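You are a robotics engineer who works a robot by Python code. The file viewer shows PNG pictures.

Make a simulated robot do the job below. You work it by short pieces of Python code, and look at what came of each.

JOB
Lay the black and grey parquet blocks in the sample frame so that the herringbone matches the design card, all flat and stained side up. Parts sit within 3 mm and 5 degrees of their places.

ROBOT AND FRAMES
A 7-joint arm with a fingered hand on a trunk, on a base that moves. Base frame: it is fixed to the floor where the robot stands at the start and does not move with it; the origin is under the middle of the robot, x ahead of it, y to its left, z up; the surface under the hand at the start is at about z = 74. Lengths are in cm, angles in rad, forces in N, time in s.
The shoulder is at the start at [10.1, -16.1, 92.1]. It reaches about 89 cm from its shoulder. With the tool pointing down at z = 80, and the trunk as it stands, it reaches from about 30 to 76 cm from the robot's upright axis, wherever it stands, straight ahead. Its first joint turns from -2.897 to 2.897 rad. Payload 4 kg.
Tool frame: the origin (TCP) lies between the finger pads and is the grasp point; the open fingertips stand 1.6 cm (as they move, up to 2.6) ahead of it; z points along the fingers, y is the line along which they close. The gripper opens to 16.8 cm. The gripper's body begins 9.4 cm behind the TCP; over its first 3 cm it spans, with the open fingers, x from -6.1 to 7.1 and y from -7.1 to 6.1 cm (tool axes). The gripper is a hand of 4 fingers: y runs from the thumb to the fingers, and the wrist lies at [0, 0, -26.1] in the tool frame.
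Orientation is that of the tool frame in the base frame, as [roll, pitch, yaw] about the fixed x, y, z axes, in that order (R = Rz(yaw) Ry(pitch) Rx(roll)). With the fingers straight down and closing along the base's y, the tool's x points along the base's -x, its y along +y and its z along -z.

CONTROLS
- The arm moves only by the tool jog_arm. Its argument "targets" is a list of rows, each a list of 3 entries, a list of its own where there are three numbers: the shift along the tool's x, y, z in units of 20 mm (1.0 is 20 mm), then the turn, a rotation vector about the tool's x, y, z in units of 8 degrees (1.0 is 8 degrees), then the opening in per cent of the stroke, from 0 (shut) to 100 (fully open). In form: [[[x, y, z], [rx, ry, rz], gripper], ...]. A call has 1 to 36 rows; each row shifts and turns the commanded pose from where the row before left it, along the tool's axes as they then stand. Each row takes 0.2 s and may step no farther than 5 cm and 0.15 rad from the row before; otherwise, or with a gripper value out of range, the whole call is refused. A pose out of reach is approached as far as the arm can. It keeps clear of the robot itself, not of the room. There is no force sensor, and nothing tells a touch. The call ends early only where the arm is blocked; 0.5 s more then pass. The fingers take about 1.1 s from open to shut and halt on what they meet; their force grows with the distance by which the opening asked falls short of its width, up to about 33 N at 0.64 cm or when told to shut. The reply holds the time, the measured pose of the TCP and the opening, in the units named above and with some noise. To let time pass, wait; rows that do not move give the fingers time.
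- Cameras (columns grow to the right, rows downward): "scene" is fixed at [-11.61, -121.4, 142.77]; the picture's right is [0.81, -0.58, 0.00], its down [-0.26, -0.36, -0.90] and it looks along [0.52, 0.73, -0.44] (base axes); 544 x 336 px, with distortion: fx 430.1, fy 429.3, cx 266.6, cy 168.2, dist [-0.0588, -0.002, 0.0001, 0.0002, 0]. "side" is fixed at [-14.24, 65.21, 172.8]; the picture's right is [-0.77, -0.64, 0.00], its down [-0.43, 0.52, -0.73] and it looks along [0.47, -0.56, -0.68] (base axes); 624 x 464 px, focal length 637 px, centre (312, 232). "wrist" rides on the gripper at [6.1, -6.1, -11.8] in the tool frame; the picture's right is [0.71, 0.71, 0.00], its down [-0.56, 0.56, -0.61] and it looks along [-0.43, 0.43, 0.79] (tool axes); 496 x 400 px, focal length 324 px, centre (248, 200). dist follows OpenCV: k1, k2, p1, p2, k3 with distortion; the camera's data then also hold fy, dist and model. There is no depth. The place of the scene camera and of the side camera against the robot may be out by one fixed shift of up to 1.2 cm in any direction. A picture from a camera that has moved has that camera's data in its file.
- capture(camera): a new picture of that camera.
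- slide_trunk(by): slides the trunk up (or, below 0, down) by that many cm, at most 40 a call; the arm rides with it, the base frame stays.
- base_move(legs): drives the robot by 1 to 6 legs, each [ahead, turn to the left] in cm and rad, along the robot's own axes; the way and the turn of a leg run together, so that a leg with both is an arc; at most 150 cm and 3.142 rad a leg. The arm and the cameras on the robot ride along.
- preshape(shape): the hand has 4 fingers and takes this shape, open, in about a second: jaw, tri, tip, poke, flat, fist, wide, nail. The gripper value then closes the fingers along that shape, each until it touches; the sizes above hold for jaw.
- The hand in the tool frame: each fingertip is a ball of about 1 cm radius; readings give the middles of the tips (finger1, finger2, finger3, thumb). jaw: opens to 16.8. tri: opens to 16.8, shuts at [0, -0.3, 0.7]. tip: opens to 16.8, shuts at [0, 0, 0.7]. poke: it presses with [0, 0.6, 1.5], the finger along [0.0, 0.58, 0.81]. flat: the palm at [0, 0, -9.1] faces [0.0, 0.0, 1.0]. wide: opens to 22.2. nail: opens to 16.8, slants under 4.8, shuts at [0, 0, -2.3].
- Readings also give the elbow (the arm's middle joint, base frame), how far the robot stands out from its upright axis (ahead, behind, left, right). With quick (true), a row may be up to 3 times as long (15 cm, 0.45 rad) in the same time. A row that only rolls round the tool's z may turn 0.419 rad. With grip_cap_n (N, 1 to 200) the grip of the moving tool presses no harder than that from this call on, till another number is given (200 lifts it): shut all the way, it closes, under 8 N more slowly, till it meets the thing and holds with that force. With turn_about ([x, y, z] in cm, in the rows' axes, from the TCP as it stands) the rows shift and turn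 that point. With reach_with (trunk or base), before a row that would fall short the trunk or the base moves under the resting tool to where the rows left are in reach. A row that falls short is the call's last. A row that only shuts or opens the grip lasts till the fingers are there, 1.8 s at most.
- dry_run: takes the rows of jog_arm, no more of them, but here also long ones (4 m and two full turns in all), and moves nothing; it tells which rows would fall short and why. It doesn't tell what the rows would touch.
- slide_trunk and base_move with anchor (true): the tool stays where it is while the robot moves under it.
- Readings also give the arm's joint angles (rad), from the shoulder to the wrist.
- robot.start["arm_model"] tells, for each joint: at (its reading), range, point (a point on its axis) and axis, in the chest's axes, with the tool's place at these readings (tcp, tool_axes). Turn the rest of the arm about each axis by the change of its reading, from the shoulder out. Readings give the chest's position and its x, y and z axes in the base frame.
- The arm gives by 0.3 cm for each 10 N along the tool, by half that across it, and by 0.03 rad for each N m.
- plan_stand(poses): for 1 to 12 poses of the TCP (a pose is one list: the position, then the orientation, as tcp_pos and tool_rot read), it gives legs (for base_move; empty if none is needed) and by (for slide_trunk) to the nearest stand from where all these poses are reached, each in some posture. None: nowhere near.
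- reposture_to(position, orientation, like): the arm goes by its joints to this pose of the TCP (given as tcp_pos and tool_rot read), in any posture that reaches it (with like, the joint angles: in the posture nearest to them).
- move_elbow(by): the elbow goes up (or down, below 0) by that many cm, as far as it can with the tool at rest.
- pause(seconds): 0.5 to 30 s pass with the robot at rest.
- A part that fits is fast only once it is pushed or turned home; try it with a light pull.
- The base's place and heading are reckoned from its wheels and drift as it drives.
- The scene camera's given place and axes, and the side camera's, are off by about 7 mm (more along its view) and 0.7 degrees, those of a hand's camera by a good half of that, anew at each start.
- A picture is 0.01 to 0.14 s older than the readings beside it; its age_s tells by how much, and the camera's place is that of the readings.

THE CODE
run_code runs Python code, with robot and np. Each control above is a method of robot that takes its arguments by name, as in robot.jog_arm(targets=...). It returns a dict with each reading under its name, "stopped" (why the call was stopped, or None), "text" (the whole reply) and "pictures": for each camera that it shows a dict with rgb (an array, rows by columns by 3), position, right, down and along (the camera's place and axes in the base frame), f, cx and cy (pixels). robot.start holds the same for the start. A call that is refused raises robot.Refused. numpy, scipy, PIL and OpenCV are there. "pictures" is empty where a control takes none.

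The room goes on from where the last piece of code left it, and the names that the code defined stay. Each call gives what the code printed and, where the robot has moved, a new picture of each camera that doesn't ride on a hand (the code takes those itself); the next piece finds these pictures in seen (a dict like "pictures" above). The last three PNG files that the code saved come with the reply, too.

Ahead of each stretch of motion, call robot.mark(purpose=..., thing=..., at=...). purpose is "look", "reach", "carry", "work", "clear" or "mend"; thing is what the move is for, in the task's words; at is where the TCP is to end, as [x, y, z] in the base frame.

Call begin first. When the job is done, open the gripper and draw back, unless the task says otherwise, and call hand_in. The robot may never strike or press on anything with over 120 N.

Request:
begin()

```text
The code runs in /workdir/runs/start0.
time: 0.0
tcp_pos: [32.71, -34.53, 104.01]
tool_rot: [-3.141, 0.001, -3.142]
opening: 16.81
shape: jaw
fingertips: [[9.26, -0.05, 0.71], [-0.01, 9.33, 0.64], [-9.32, 0.03, 0.71], [0.0, -9.33, 0.7]]
joint angles: [1.323, -0.508, -0.084, 1.655, -0.538, 1.571, -1.848]
elbow: [10.94, -17.23, 126.55]
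trunk travel left (down, up): [-48.5, 10.5]
robot x, y, heading: [0.08, -0.22, 0.001]
stands out: [43.2, 25.5, 26.7, 45.1]
chest position: [0.06, 0.07, 100.0]
chest axes: [[1.0, 0.0, 0.0], [0.0, 1.0, 0.0001], [0.0, -0.0001, 1.0]]
at 0 s; pictures: scene, side
```

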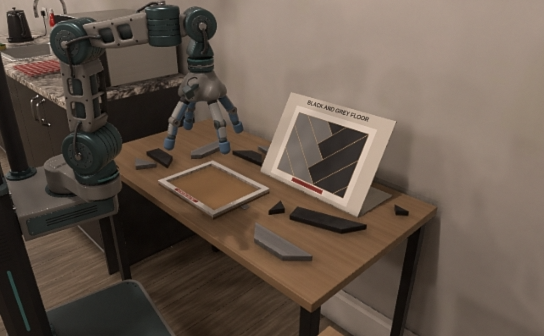

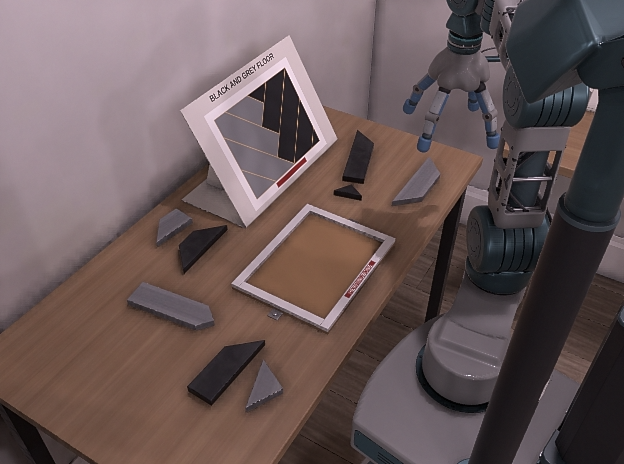

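```python
import numpy as np, cv2
from PIL import Image
print(robot.start.keys())
for k,v in robot.start.items():
    if k not in('pictures',): print(k, v)
P=robot.start['pictures']
for k,v in P.items():
    print(k,{a:b for a,b in v.items() if a!='rgb'})
w=robot.capture(camera='wrist')
print(w.keys())
pw=w['pictures']['wrist']
print({a:b for a,b in pw.items() if a!='rgb'})
def up(img,s,name,box=None):
    if box is not None: img=img[box[1]:box[3],box[0]:box[2]]
    Image.fromarray(cv2.resize(img,None,fx=s,fy=s,interpolation=cv2.INTER_CUBIC)).save(name)
up(P['scene']['rgb'],4,'a.png',(110,70,450,320))
up(P['side']['rgb'],3,'b.png',(90,20,500,440))
up(pw['rgb'],2,'c.png')
```

```text
dict_keys(['stopped', 'text', 'time', 'tcp_pos', 'tool_rot', 'opening', 'shape', 'fingertips', 'joint angles', 'elbow', 'trunk travel left (down, up)', 'robot x, y, heading', 'stands out', 'chest position', 'chest axes', 'pictures', 'arm_model'])
stopped None
text time: 0.0
tcp_pos: [32.71, -34.53, 104.01]
tool_rot: [-3.141, 0.001, -3.142]
opening: 16.81
shape: jaw
fingertips: [[9.26, -0.05, 0.71], [-0.01, 9.33, 0.64], [-9.32, 0.03, 0.71], [0.0, -9.33, 0.7]]
joint angles: [1.323, -0.508, -0.084, 1.655, -0.538, 1.571, -1.848]
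elbow: [10.94, -17.23, 126.55]
trunk travel left (down, up): [-48.5, 10.5]
robot x, y, heading: [0.08, -0.22, 0.001]
stands out: [43.2, 25.5, 26.7, 45.1]
chest position: [0.06, 0.07, 100.0]
chest axes: [[1.0, 0.0, 0.0], [0.0, 1.0, 0.0001], [0.0, -0.0001, 1.0]]
time 0.0
tcp_pos [32.71, -34.53, 104.01]
tool_rot [-3.141, 0.001, -3.142]
opening 16.81
shape jaw
fingertips [[9.26, -0.05, 0.71], [-0.01, 9.33, 0.64], [-9.32, 0.03, 0.71], [0.0, -9.33, 0.7]]
joint angles [1.323, -0.508, -0.084, 1.655, -0.538, 1.571, -1.848]
elbow [10.94, -17.23, 126.55]
trunk travel left (down, up) [-48.5, 10.5]
robot x, y, heading [0.08, -0.22, 0.001]
stands out [43.2, 25.5, 26.7, 45.1]
chest position [0.06, 0.07, 100.0]
chest axes [[1.0, 0.0, 0.0], [0.0, 1.0, 0.0001], [0.0, -0.0001, 1.0]]
arm_model {'at': [1.32366, -0.50719, -0.08465, 1.65544, -0.53826, 1.5708, -1.84883], 'range': [[-2.86234, 2.86234], [-2.35619, 2.35619], [-1.46608, 2.05949], [0.03491, 2.56563], [-1.46608, 1.46608], [-2.00713, 2.00713], [-3.00197, 3.00197]], 'point': [[6.0, 0.01, -15.97], [10.06, -16.09, -7.97], [10.06, -16.09, 0.01], [11.0, -17.08, 26.44], [25.49, -32.5, 30.04], [32.69, -34.55, 30.04], [32.69, -34.55, 23.04]], 'axis': [[0.0, -0.0001, -1.0], [0.0, -0.0001, -1.0], [0.7287, 0.6848, -0.0001], [0.7287, 0.6848, -0.0001], [0.0, -0.0001, -1.0], [0.2746, 0.9616, -0.0001], [0.0, -0.0001, -1.0]], 'slides': [False, False, False, False, False, False, False], 'tcp': [32.69, -34.55, 3.96], 'tool_axes': [[-1.0, 0.0001, 0.0], [0.0001, 1.0, -0.0001], [0.0, -0.0001, -1.0]]}
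scene {'position': array([ -11.61, -121.4 ,  142.77]), 'right': array([ 0.8126, -0.5829,  0.    ]), 'down': array([-0.2555, -0.3562, -0.8988]), 'along': array([ 0.5239,  0.7303, -0.4384]), 'f': 430.1, 'cx': 266.6, 'cy': 168.2, 'fy': 429.3, 'dist': array([-0.0588, -0.002 ,  0.0001,  0.0002,  0.    ]), 'model': 'radial', 'age_s': 0.048}
wrist {'position': array([ 26.61, -40.69, 115.72]), 'right': array([-7.079e-01,  7.064e-01,  2.000e-04]), 'down': array([0.5577, 0.5588, 0.6139]), 'along': array([ 0.4335,  0.4346, -0.7895]), 'f': 324.0, 'cx': 248.0, 'cy': 200.0, 'age_s': 0.045}
side {'position': array([-14.24,  65.21, 172.8 ]), 'right': array([-0.7693, -0.6389,  0.    ]), 'down': array([-0.4337,  0.5223, -0.7343]), 'along': array([ 0.4691, -0.5649, -0.6788]), 'f': 637.4, 'cx': 312.0, 'cy': 232.0, 'age_s': 0.028}
dict_keys(['stopped', 'text', 'taken', 'pictures'])
{'position': array([ 26.61, -40.69, 115.72]), 'right': array([-7.079e-01,  7.064e-01,  2.000e-04]), 'down': array([0.5577, 0.5588, 0.6139]), 'along': array([ 0.4335,  0.4346, -0.7895]), 'f': 324.0, 'cx': 248.0, 'cy': 200.0, 'age_s': 0.045}
at 0 s; pictures: a.png, b.png, c.png
```

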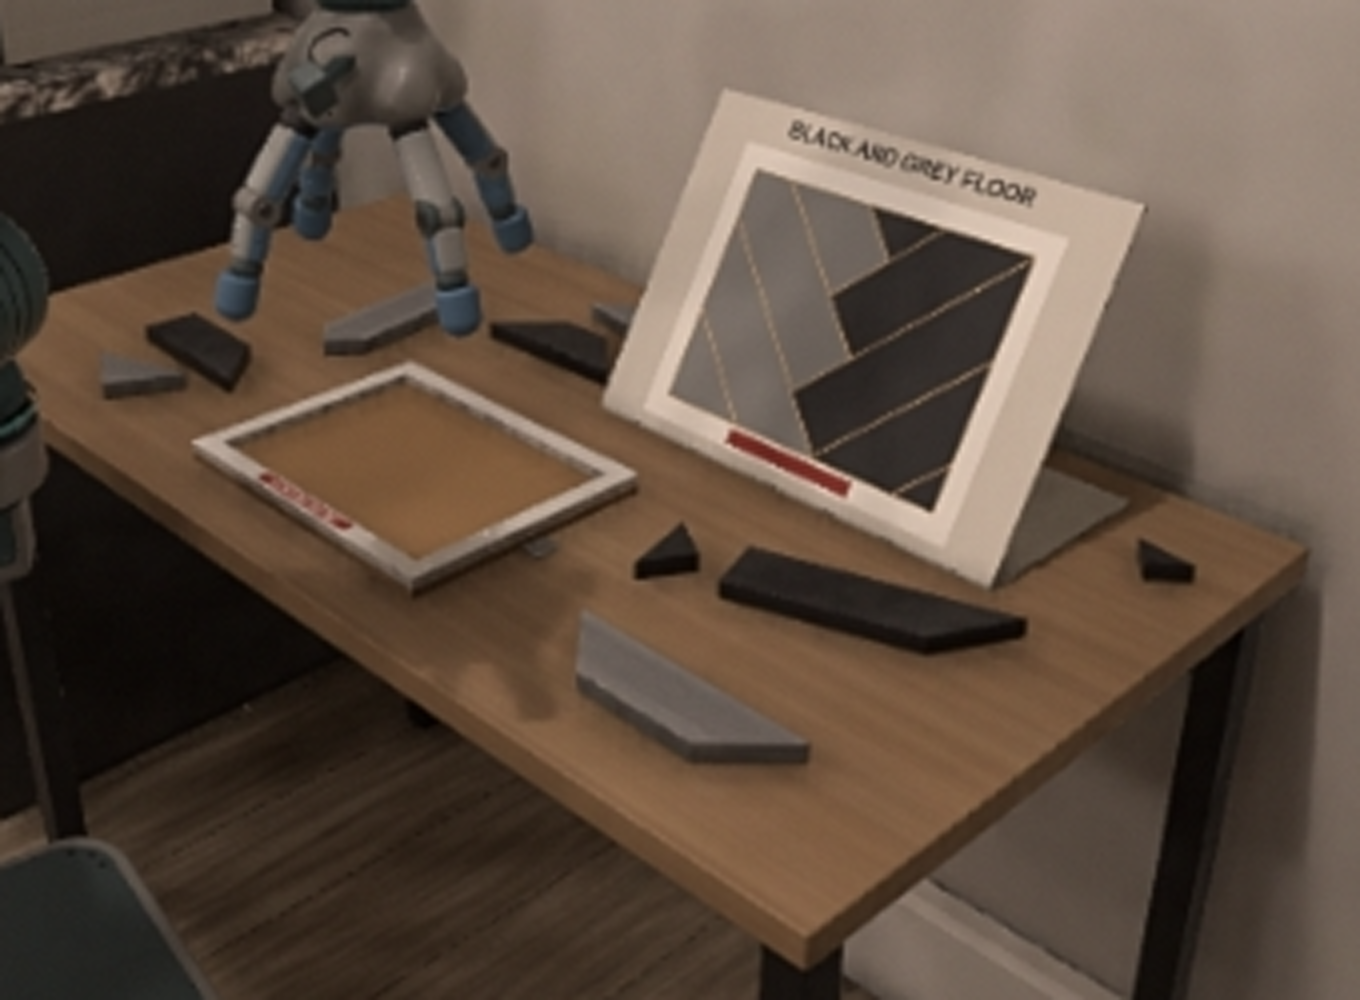

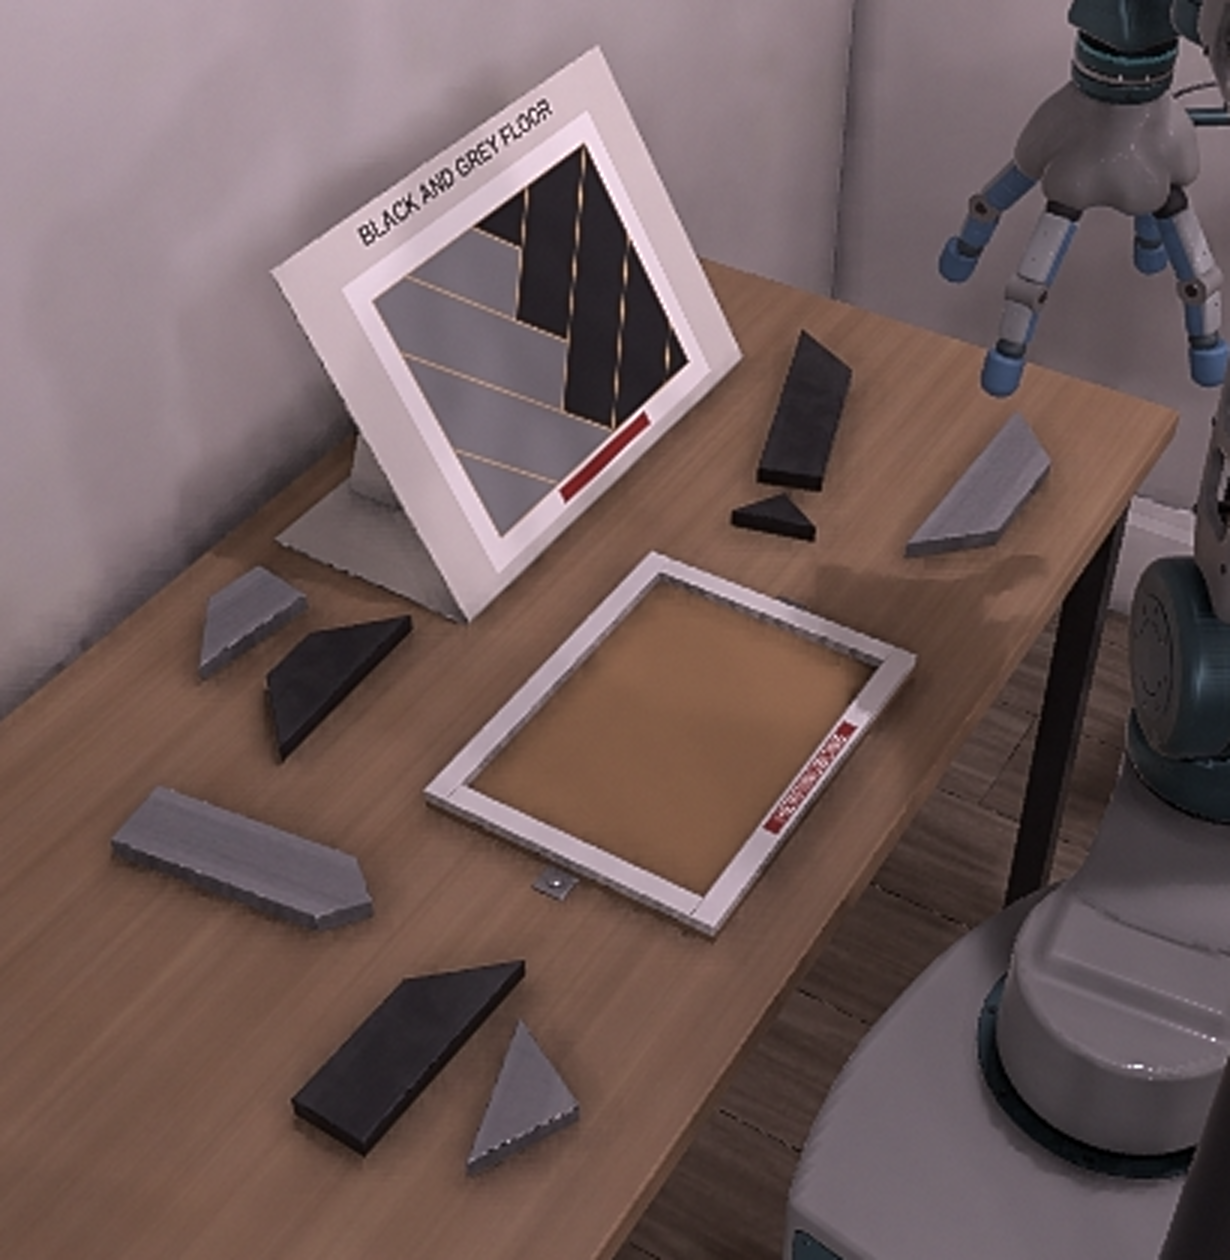

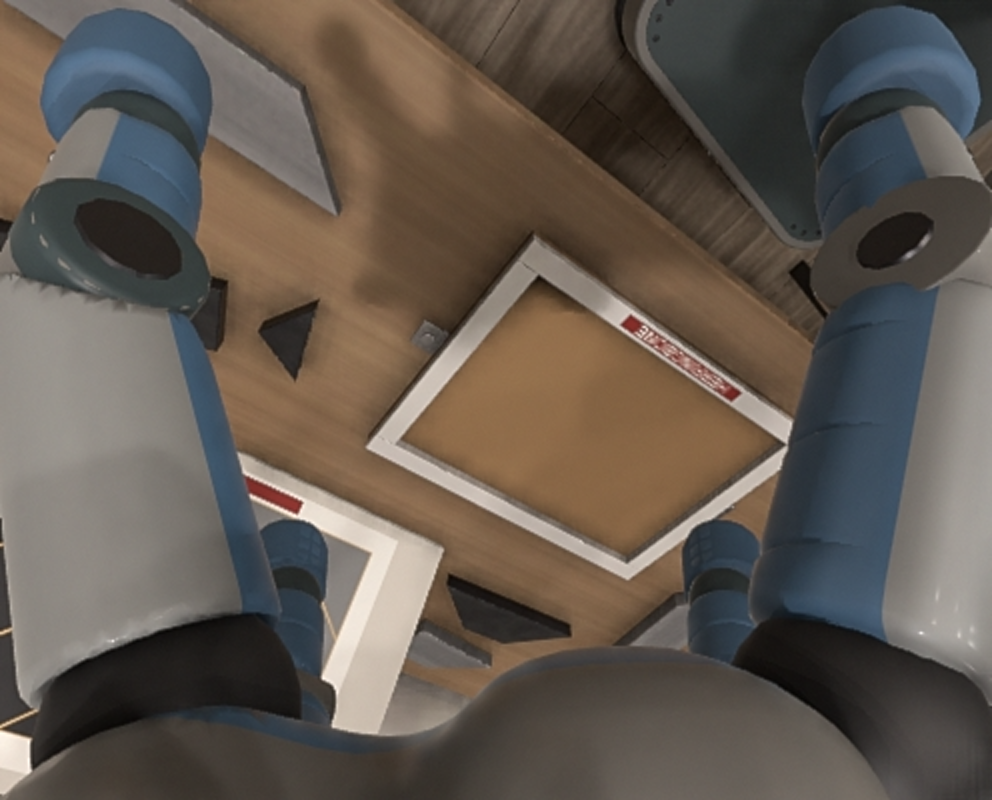

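```python
from scipy.spatial.transform import Rotation as Rot
from scipy.optimize import least_squares
def cap(cam,n=1):
    ims=[];p=None
    for i in range(n):
        p=robot.capture(camera=cam)['pictures'][cam]; ims.append(p['rgb'].astype(np.float32))
    p=dict(p); p['rgb']=np.mean(ims,0)
    return p
def proj(c,X):
    X=np.asarray(X,float); d=X-c['position']
    z=d@c['along']; x=d@c['right']/z; y=d@c['down']/z
    if 'dist' in c:
        k1,k2,p1,p2,k3=c['dist']; r2=x*x+y*y; s=1+k1*r2+k2*r2**2+k3*r2**3
        x,y=x*s+2*p1*x*y+p2*(r2+2*x*x), y*s+p1*(r2+2*y*y)+2*p2*x*y
    return np.stack([c['cx']+c['f']*x,c['cy']+c.get('fy',c['f'])*y],-1)
def ray(c,uv):
    uv=np.asarray(uv,float)
    x=(uv[...,0]-c['cx'])/c['f']; y=(uv[...,1]-c['cy'])/c.get('fy',c['f'])
    if 'dist' in c:
        k1,k2,p1,p2,k3=c['dist']; x0,y0=x.copy(),y.copy()
        for i in range(10):
            r2=x*x+y*y; s=1+k1*r2+k2*r2**2+k3*r2**3
            x=(x0-2*p1*x*y-p2*(r2+2*x*x))/s; y=(y0-p1*(r2+2*y*y)-2*p2*x*y)/s
    return x[...,None]*c['right']+y[...,None]*c['down']+c['along']
def back(c,uv,z):
    r=ray(c,uv); t=(z-c['position'][2])/r[...,2]
    return c['position']+t[...,None]*r
def ortho(c,z,xr,yr,s):
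    # picture: up = +x, right = -y
    xs=xr[1]-(np.arange(int((xr[1]-xr[0])*s))+.5)/s; ys=yr[1]-(np.arange(int((yr[1]-yr[0])*s))+.5)/s
    X,Y=np.meshgrid(xs,ys,indexing='ij'); W=np.stack([X,Y,np.full_like(X,z)],-1)
    uv=proj(c,W).astype(np.float32)
    return cv2.remap(c['rgb'].astype(np.float32),uv[...,0]-.5,uv[...,1]-.5,cv2.INTER_CUBIC)
def save(img,name,g=1.0):
    Image.fromarray(np.clip(255*(np.clip(img,0,255)/255)**g,0,255).astype(np.uint8)).save(name)
def grid(img,xr,yr,s,step=10):
    img=np.ascontiguousarray(img)
    for x in range(int(np.ceil(xr[0]/step))*step,int(xr[1])+1,step):
        r=int((xr[1]-x)*s); cv2.line(img,(0,r),(12,r),(0,255,0),1); cv2.putText(img,str(x),(14,r+4),0,.45,(0,255,0),1)
    for y in range(int(np.ceil(yr[0]/step))*step,int(yr[1])+1,step):
        r=int((yr[1]-y)*s); cv2.line(img,(r,0),(r,12),(0,255,0),1); cv2.putText(img,str(y),(r-10,26),0,.45,(0,255,0),1)
    return img
S0=cap('scene',8); D0=cap('side',8); W0=cap('wrist',8)
xr=(25,90);yr=(-75,45)
save(grid(ortho(S0,75.2,xr,yr,12),xr,yr,12),'a.png',.8)
save(grid(ortho(D0,75.2,xr,yr,12),xr,yr,12),'b.png',.8)
save(grid(ortho(W0,75.2,xr,yr,12),xr,yr,12),'c.png',.8)
```

```text
at 0 s; pictures: a.png, b.png, c.png
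```

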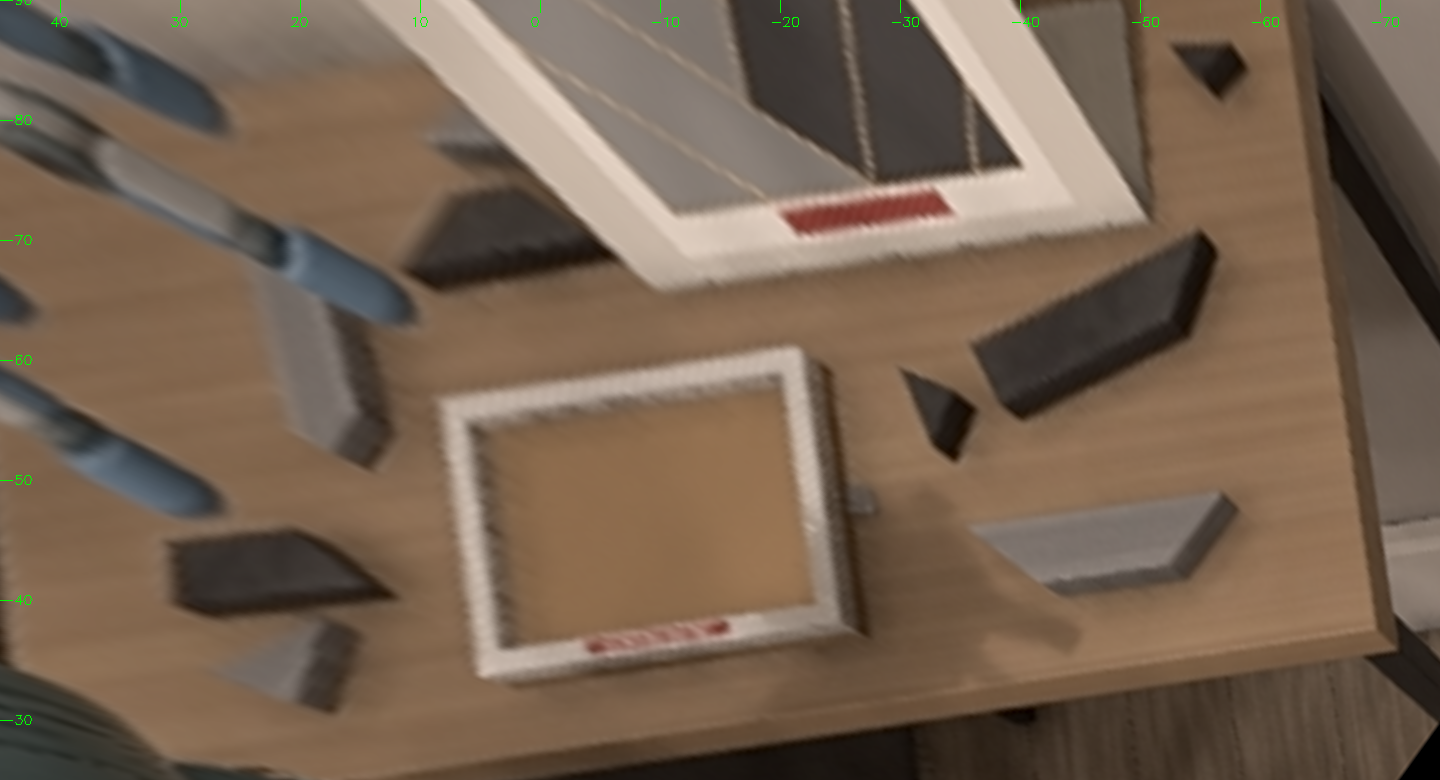

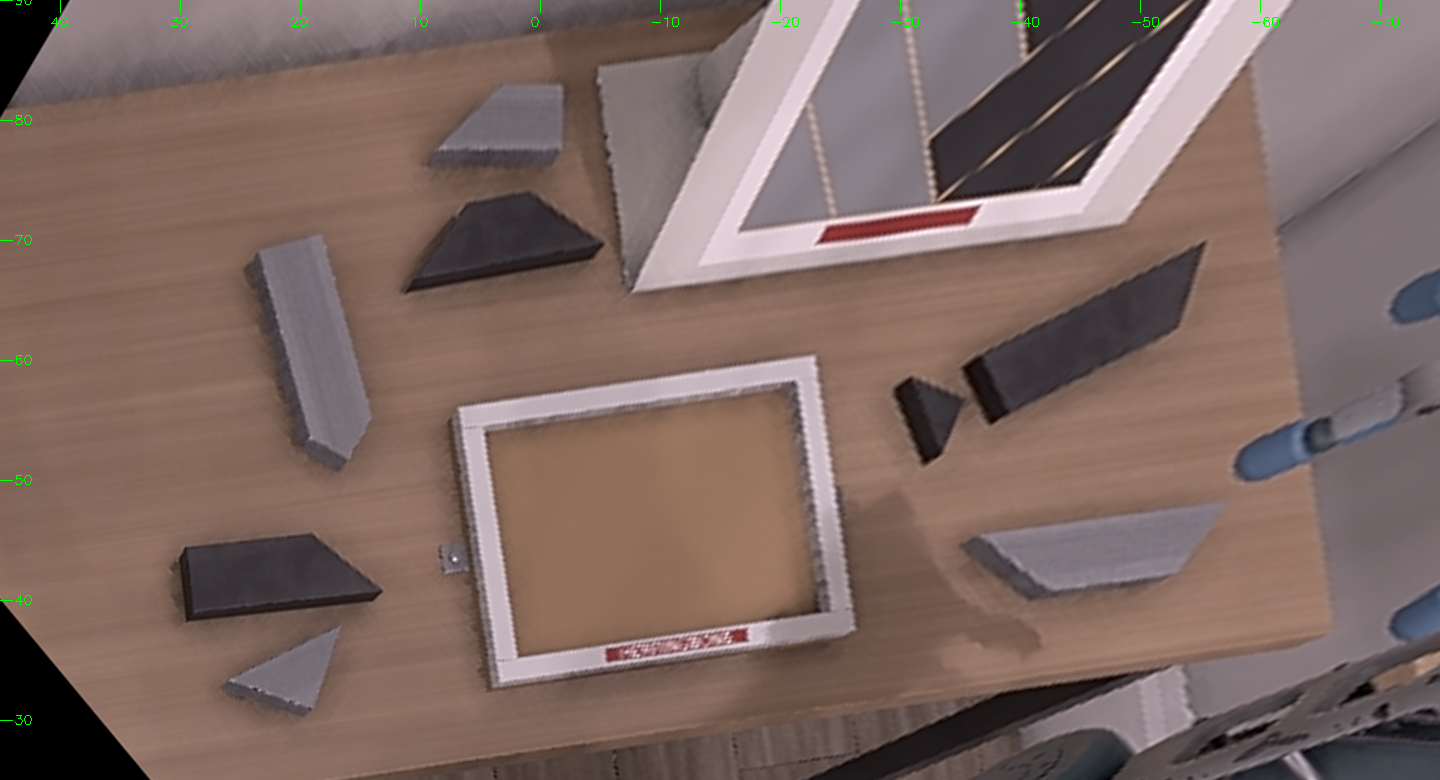

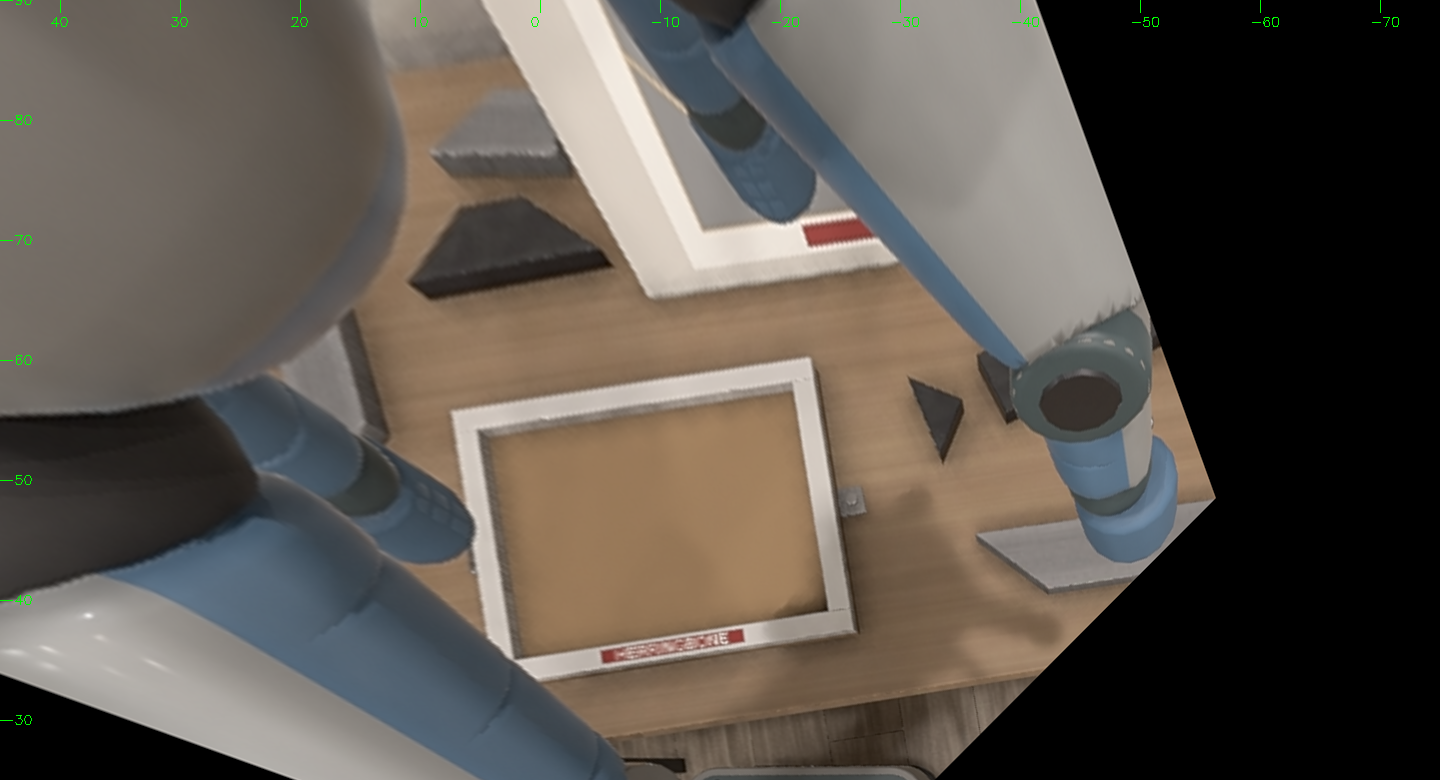

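```python
cs=np.array([(757,168),(1033,260),(934,510),(670,397)])/4+[110,70]
cd=np.array([(373,299),(585,144),(690,363),(502,538)])/3+[90,20]
def tri(cams,uvs):
    A=np.zeros((3,3));b=np.zeros(3)
    for c,uv in zip(cams,uvs):
        r=ray(c,np.array(uv,float)); r/=np.linalg.norm(r); M=np.eye(3)-np.outer(r,r); A+=M; b+=M@c['position']
    X=np.linalg.solve(A,b)
    return X,[np.round(proj(c,X)-uv,2) for c,uv in zip(cams,uvs)]
Cc=[]
for a,b in zip(cs,cd):
    X,e=tri([S0,D0],[a,b]);print(X.round(2),e);Cc.append(X)
Cc=np.array(Cc);print([np.linalg.norm(Cc[i]-Cc[(i+1)%4]) for i in range(4)])
Wd,Ht=26,19;s=40;m=3
dst=np.array([(0,0),(Wd,0),(Wd,Ht),(0,Ht)])*s+m*s
for c,pts,n in((S0,cs,'a.png'),(D0,cd,'b.png')):
    H=cv2.getPerspectiveTransform((pts-.5).astype(np.float32),dst.astype(np.float32))
    save(cv2.warpPerspective(c['rgb'],H,((Wd+2*m)*s,(Ht+2*m)*s),flags=cv2.INTER_CUBIC),n,.8)
```

```text
[ 79.37 -13.61  95.49] [array([-0.24,  0.42]), array([-0.26, -0.73])]
[ 83.2  -41.53  95.15] [array([-0.24,  0.44]), array([-0.17, -0.63])]
[ 73.09 -42.94  77.29] [array([-0.86,  1.14]), array([-0.7 , -1.55])]
[ 69.18 -15.05  77.09] [array([-0.31,  0.42]), array([-0.35, -0.7 ])]
[np.float64(28.184566442302756), np.float64(20.5694714431411), np.float64(28.16203202853166), np.float64(21.075624291313897)]
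at 0 s; pictures: a.png, b.png
```

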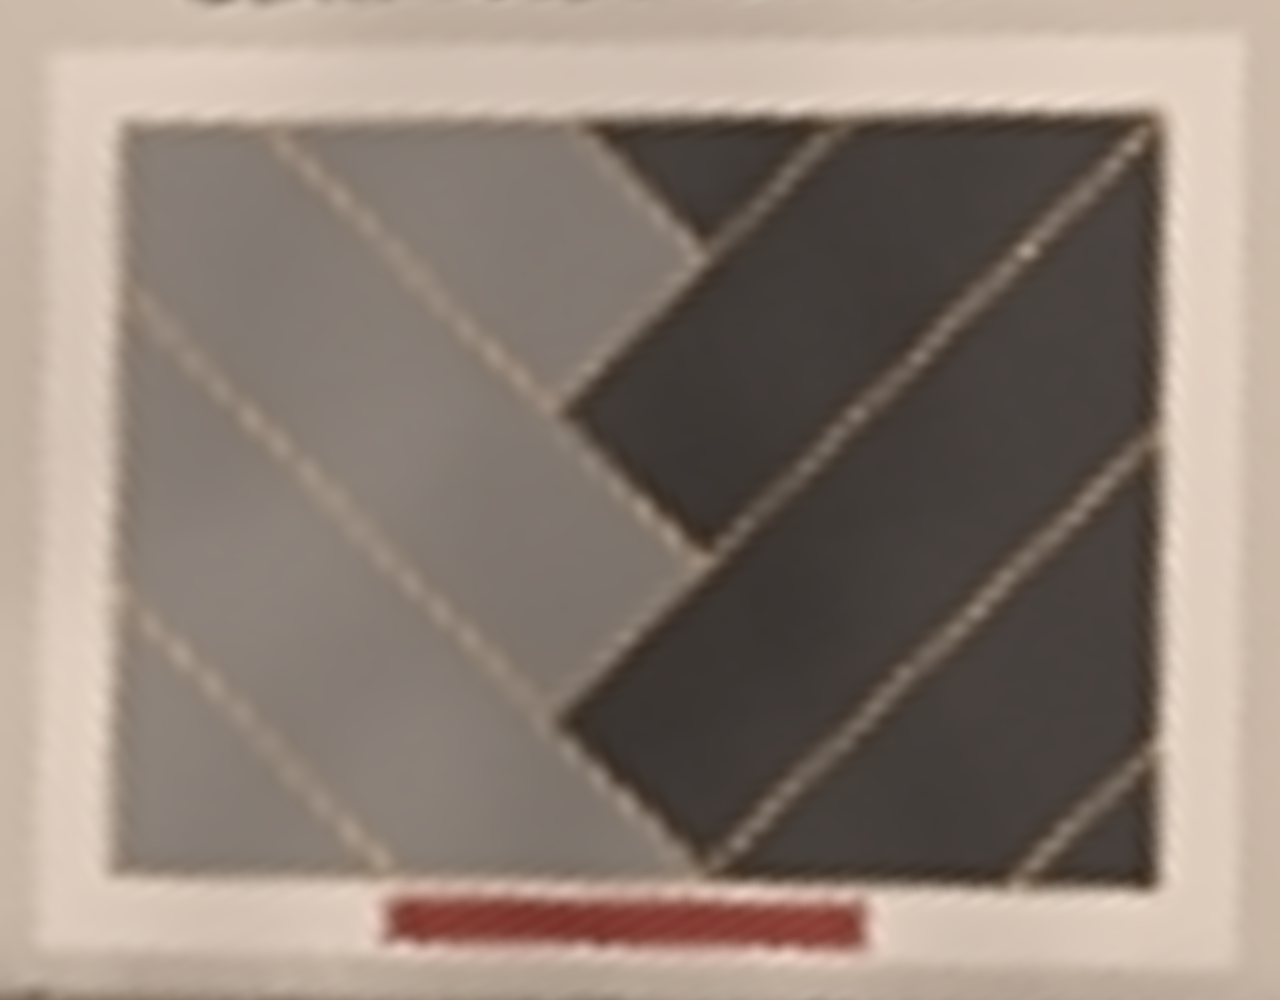

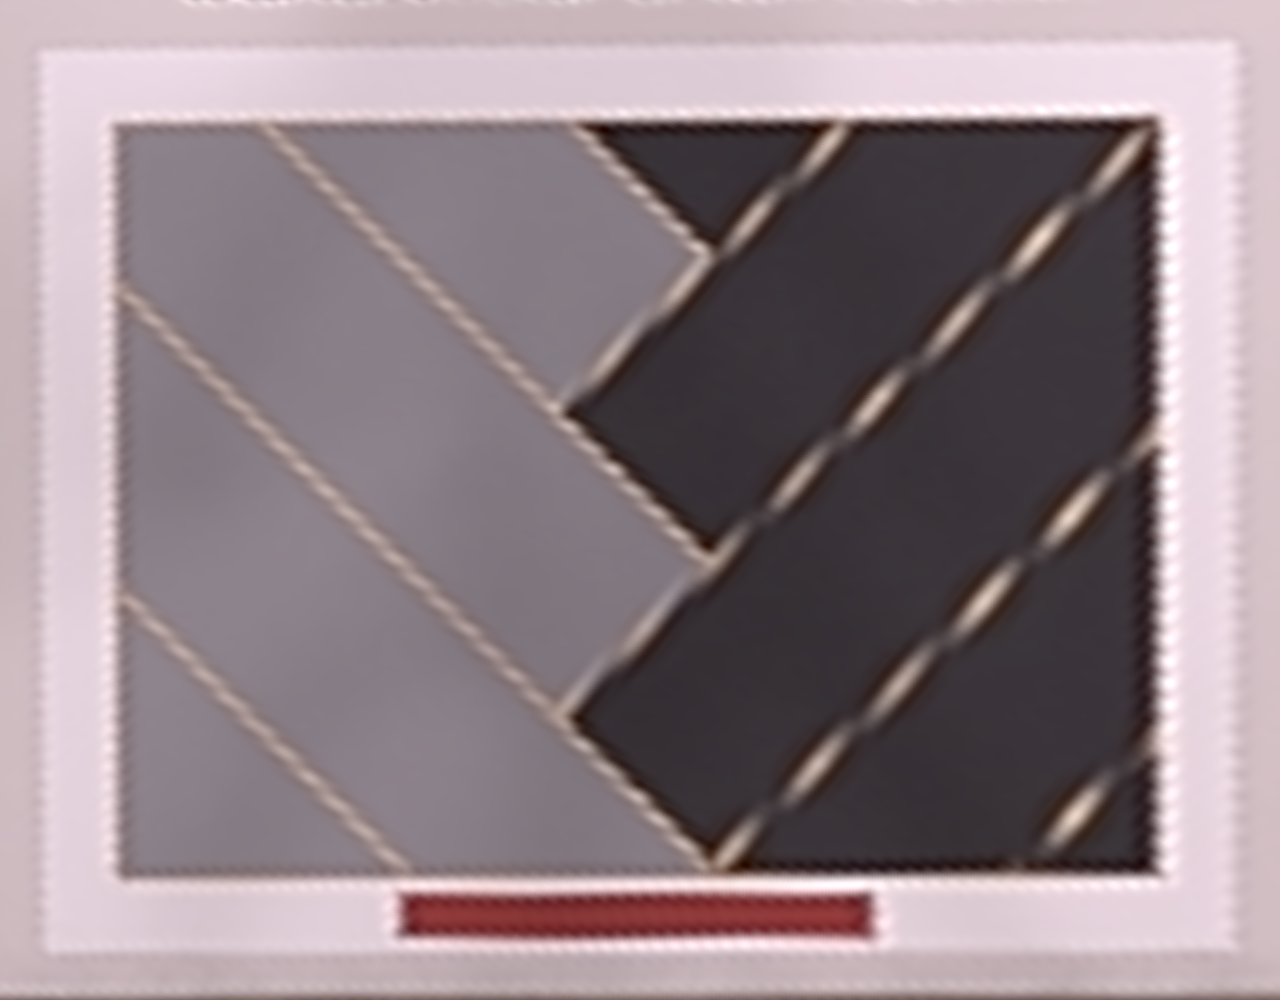

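```python
def zoom(c,box,s,name,g=.8,ticks=True):
    img=c['rgb'][box[1]:box[3],box[0]:box[2]].astype(np.float32)
    im=cv2.resize(img,None,fx=s,fy=s,interpolation=cv2.INTER_CUBIC)
    im=np.ascontiguousarray(255*(np.clip(im,0,255)/255)**g)
    if name: save(im,name)
    return im
zoom(D0,(220,190,410,345),7,'a.png')
zoom(D0,(115,195,300,420),6,'b.png',.65)
zoom(W0,(110,100,410,350),5,'c.png')
```

```text
at 0 s; pictures: a.png, b.png, c.png
```

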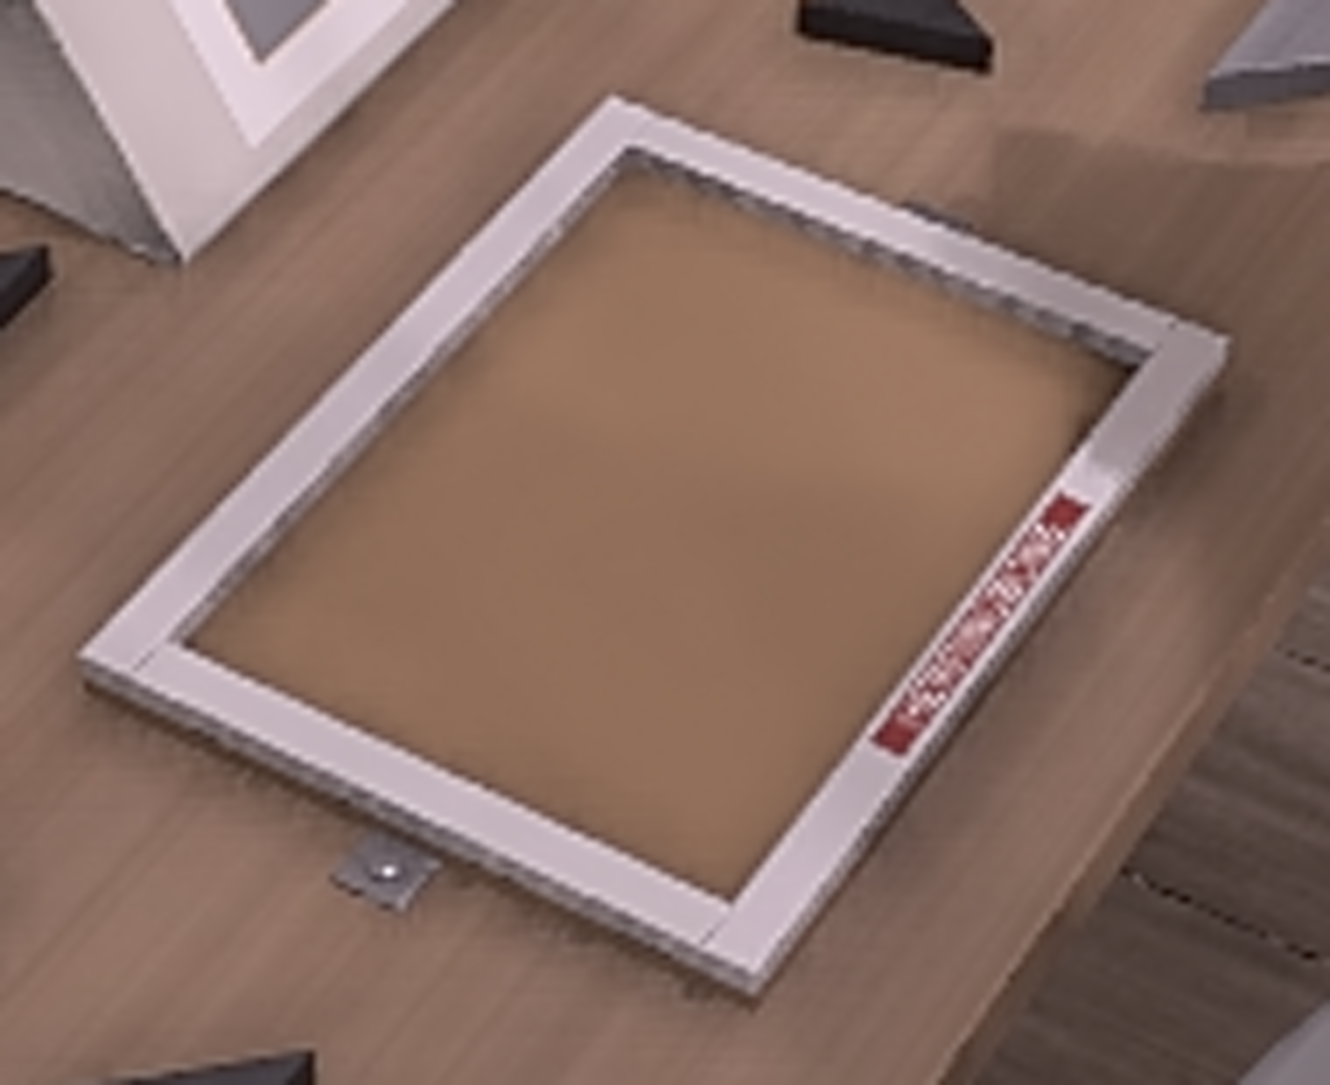

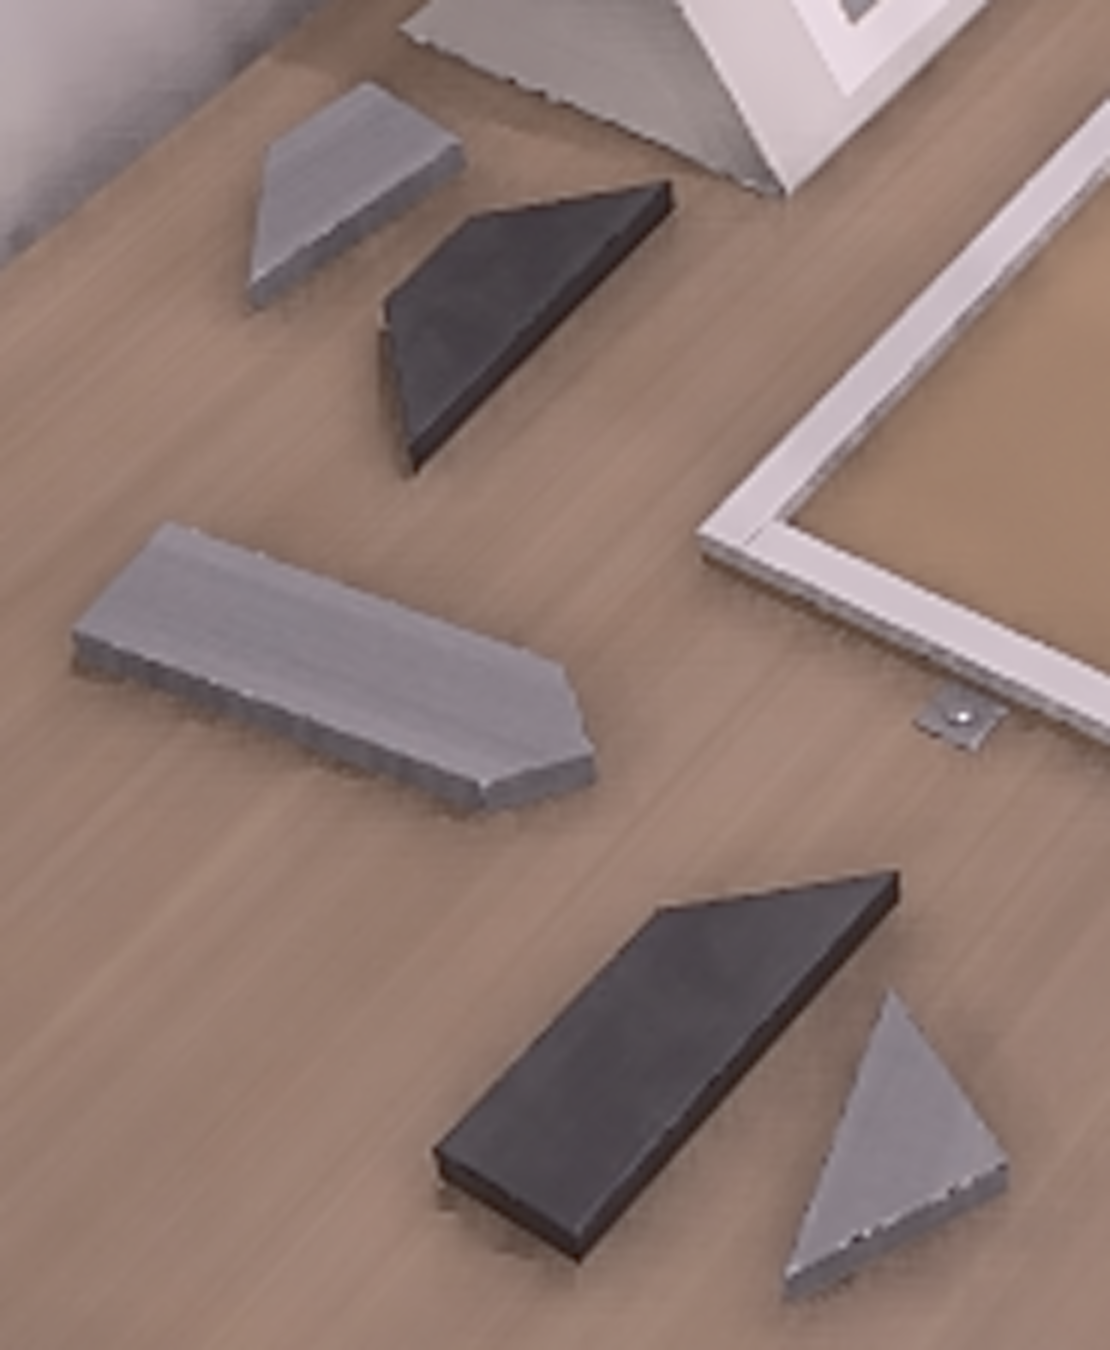

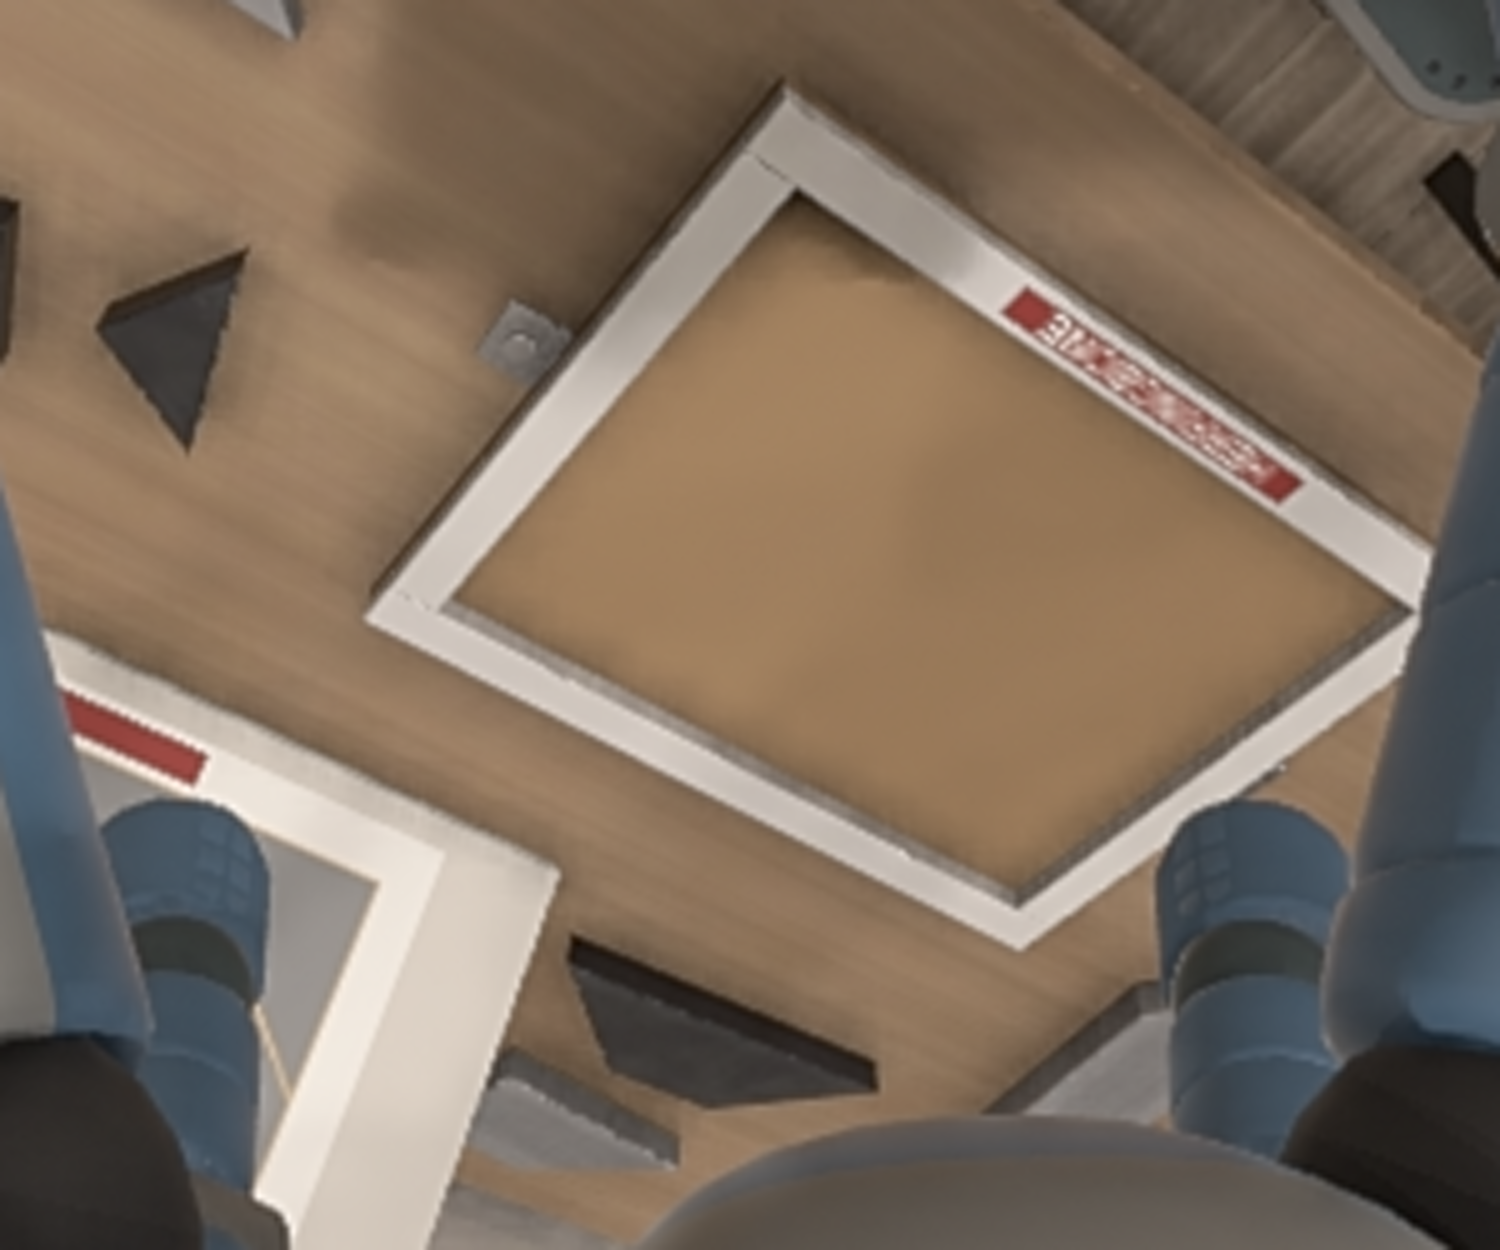

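```python
from scipy.ndimage import map_coordinates
NOM={
'G1':[(0,0),(7.1,0),(0,7.1)],
'G2':[(7.1,0),(14.8,0),(0,14.8),(0,7.1)],
'G3':[(0,14.8),(10.85,3.95),(14.75,7.85),(3.6,19),(0,19)],
'G4':[(3.6,19),(10.875,11.725),(14.775,15.625),(11.4,19)],
'B1':[(11.4,19),(14.775,15.625),(18.15,19)],
'B2':[(10.875,11.725),(14.75,7.85),(25.9,19),(18.15,19)],
'B3':[(10.85,3.95),(14.8,0),(26,11.2),(26,19.1)],
'B4':[(14.8,0),(22.55,0),(26,3.45),(26,11.2)],
'B5':[(22.55,0),(26,0),(26,3.45)]}
NOM={k:np.array(v,float) for k,v in NOM.items()}
def o2w(p): p=np.array(p,float); return np.stack([90-p[:,1]/12,45-p[:,0]/12],-1)
obs={'G1':[(312,706),(340,626),(229,681)],
'G2':[(1178,572),(1225,503),(977,536),(1049,589)],
'G3':[(372,418),(321,236),(257,254),(307,438),(346,456)],
'G4':[(433,151),(562,148),(563,86),(500,85)],
'B1':[(944,454),(963,399),(912,377)],
'B2':[(186,549),(192,612),(381,591),(313,534)],
'B3':[(977,356),(1008,413),(1180,327),(1205,242)],
'B4':[(600,240),(529,192),(468,204),(409,287)],
'B5':[(1172,44),(1210,80),(1232,43)]}
def R2(a): return np.array([[np.cos(a),-np.sin(a)],[np.sin(a),np.cos(a)]])
def centroid(p):
    x,y=p[:,0],p[:,1];x1,y1=np.roll(x,-1),np.roll(y,-1);c=x*y1-x1*y;A=c.sum()/2
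    return np.array([((x+x1)*c).sum(),((y+y1)*c).sum()])/(6*A)
def rigid(a,b):
    am,bm=a.mean(0),b.mean(0);A=a-am;B=b-bm
    th=np.arctan2((A[:,0]*B[:,1]-A[:,1]*B[:,0]).sum(),(A*B).sum()); t=bm-R2(th)@am
    return np.array([t[0],t[1],th]),np.abs(a@R2(th).T+t-b).max()
CEN={k:centroid(v) for k,v in NOM.items()}
pose0={}
for k in NOM:
    pose0[k],e=rigid(NOM[k]-CEN[k],o2w(obs[k])); print(k,pose0[k].round(2),round(e,2))
fr0,e=rigid(np.array([(0,19),(26,19),(26,0),(0,0.)])-[13,9.5],o2w([(486,432),(797,381),(828,611),(517,657)]));print(fr0,e)
zoom(S0,(255,185,420,270),8,'a.png',.6)
zoom(D0,(320,120,450,215),10,'b.png',.6)
```

```text
G1 [34.08 20.53 -0.32] 0.15
G2 [ 44.48 -47.23  -0.65] 0.55
G3 [61.33 18.63  1.06] 0.29
G4 [79.87  2.29 -0.78] 0.28
B1 [ 55.83 -33.31   0.4 ] 0.12
B2 [42.19 22.55 -2.25] 0.3
B3 [ 62.28 -46.04  -1.89] 0.24
B4 [70.3   3.11  1.  ] 0.54
B5 [ 85.36 -55.39  -2.28] 0.41
[46.64583333 -9.75       -1.42279515] 0.29102364745826037
at 0 s; pictures: a.png, b.png
```

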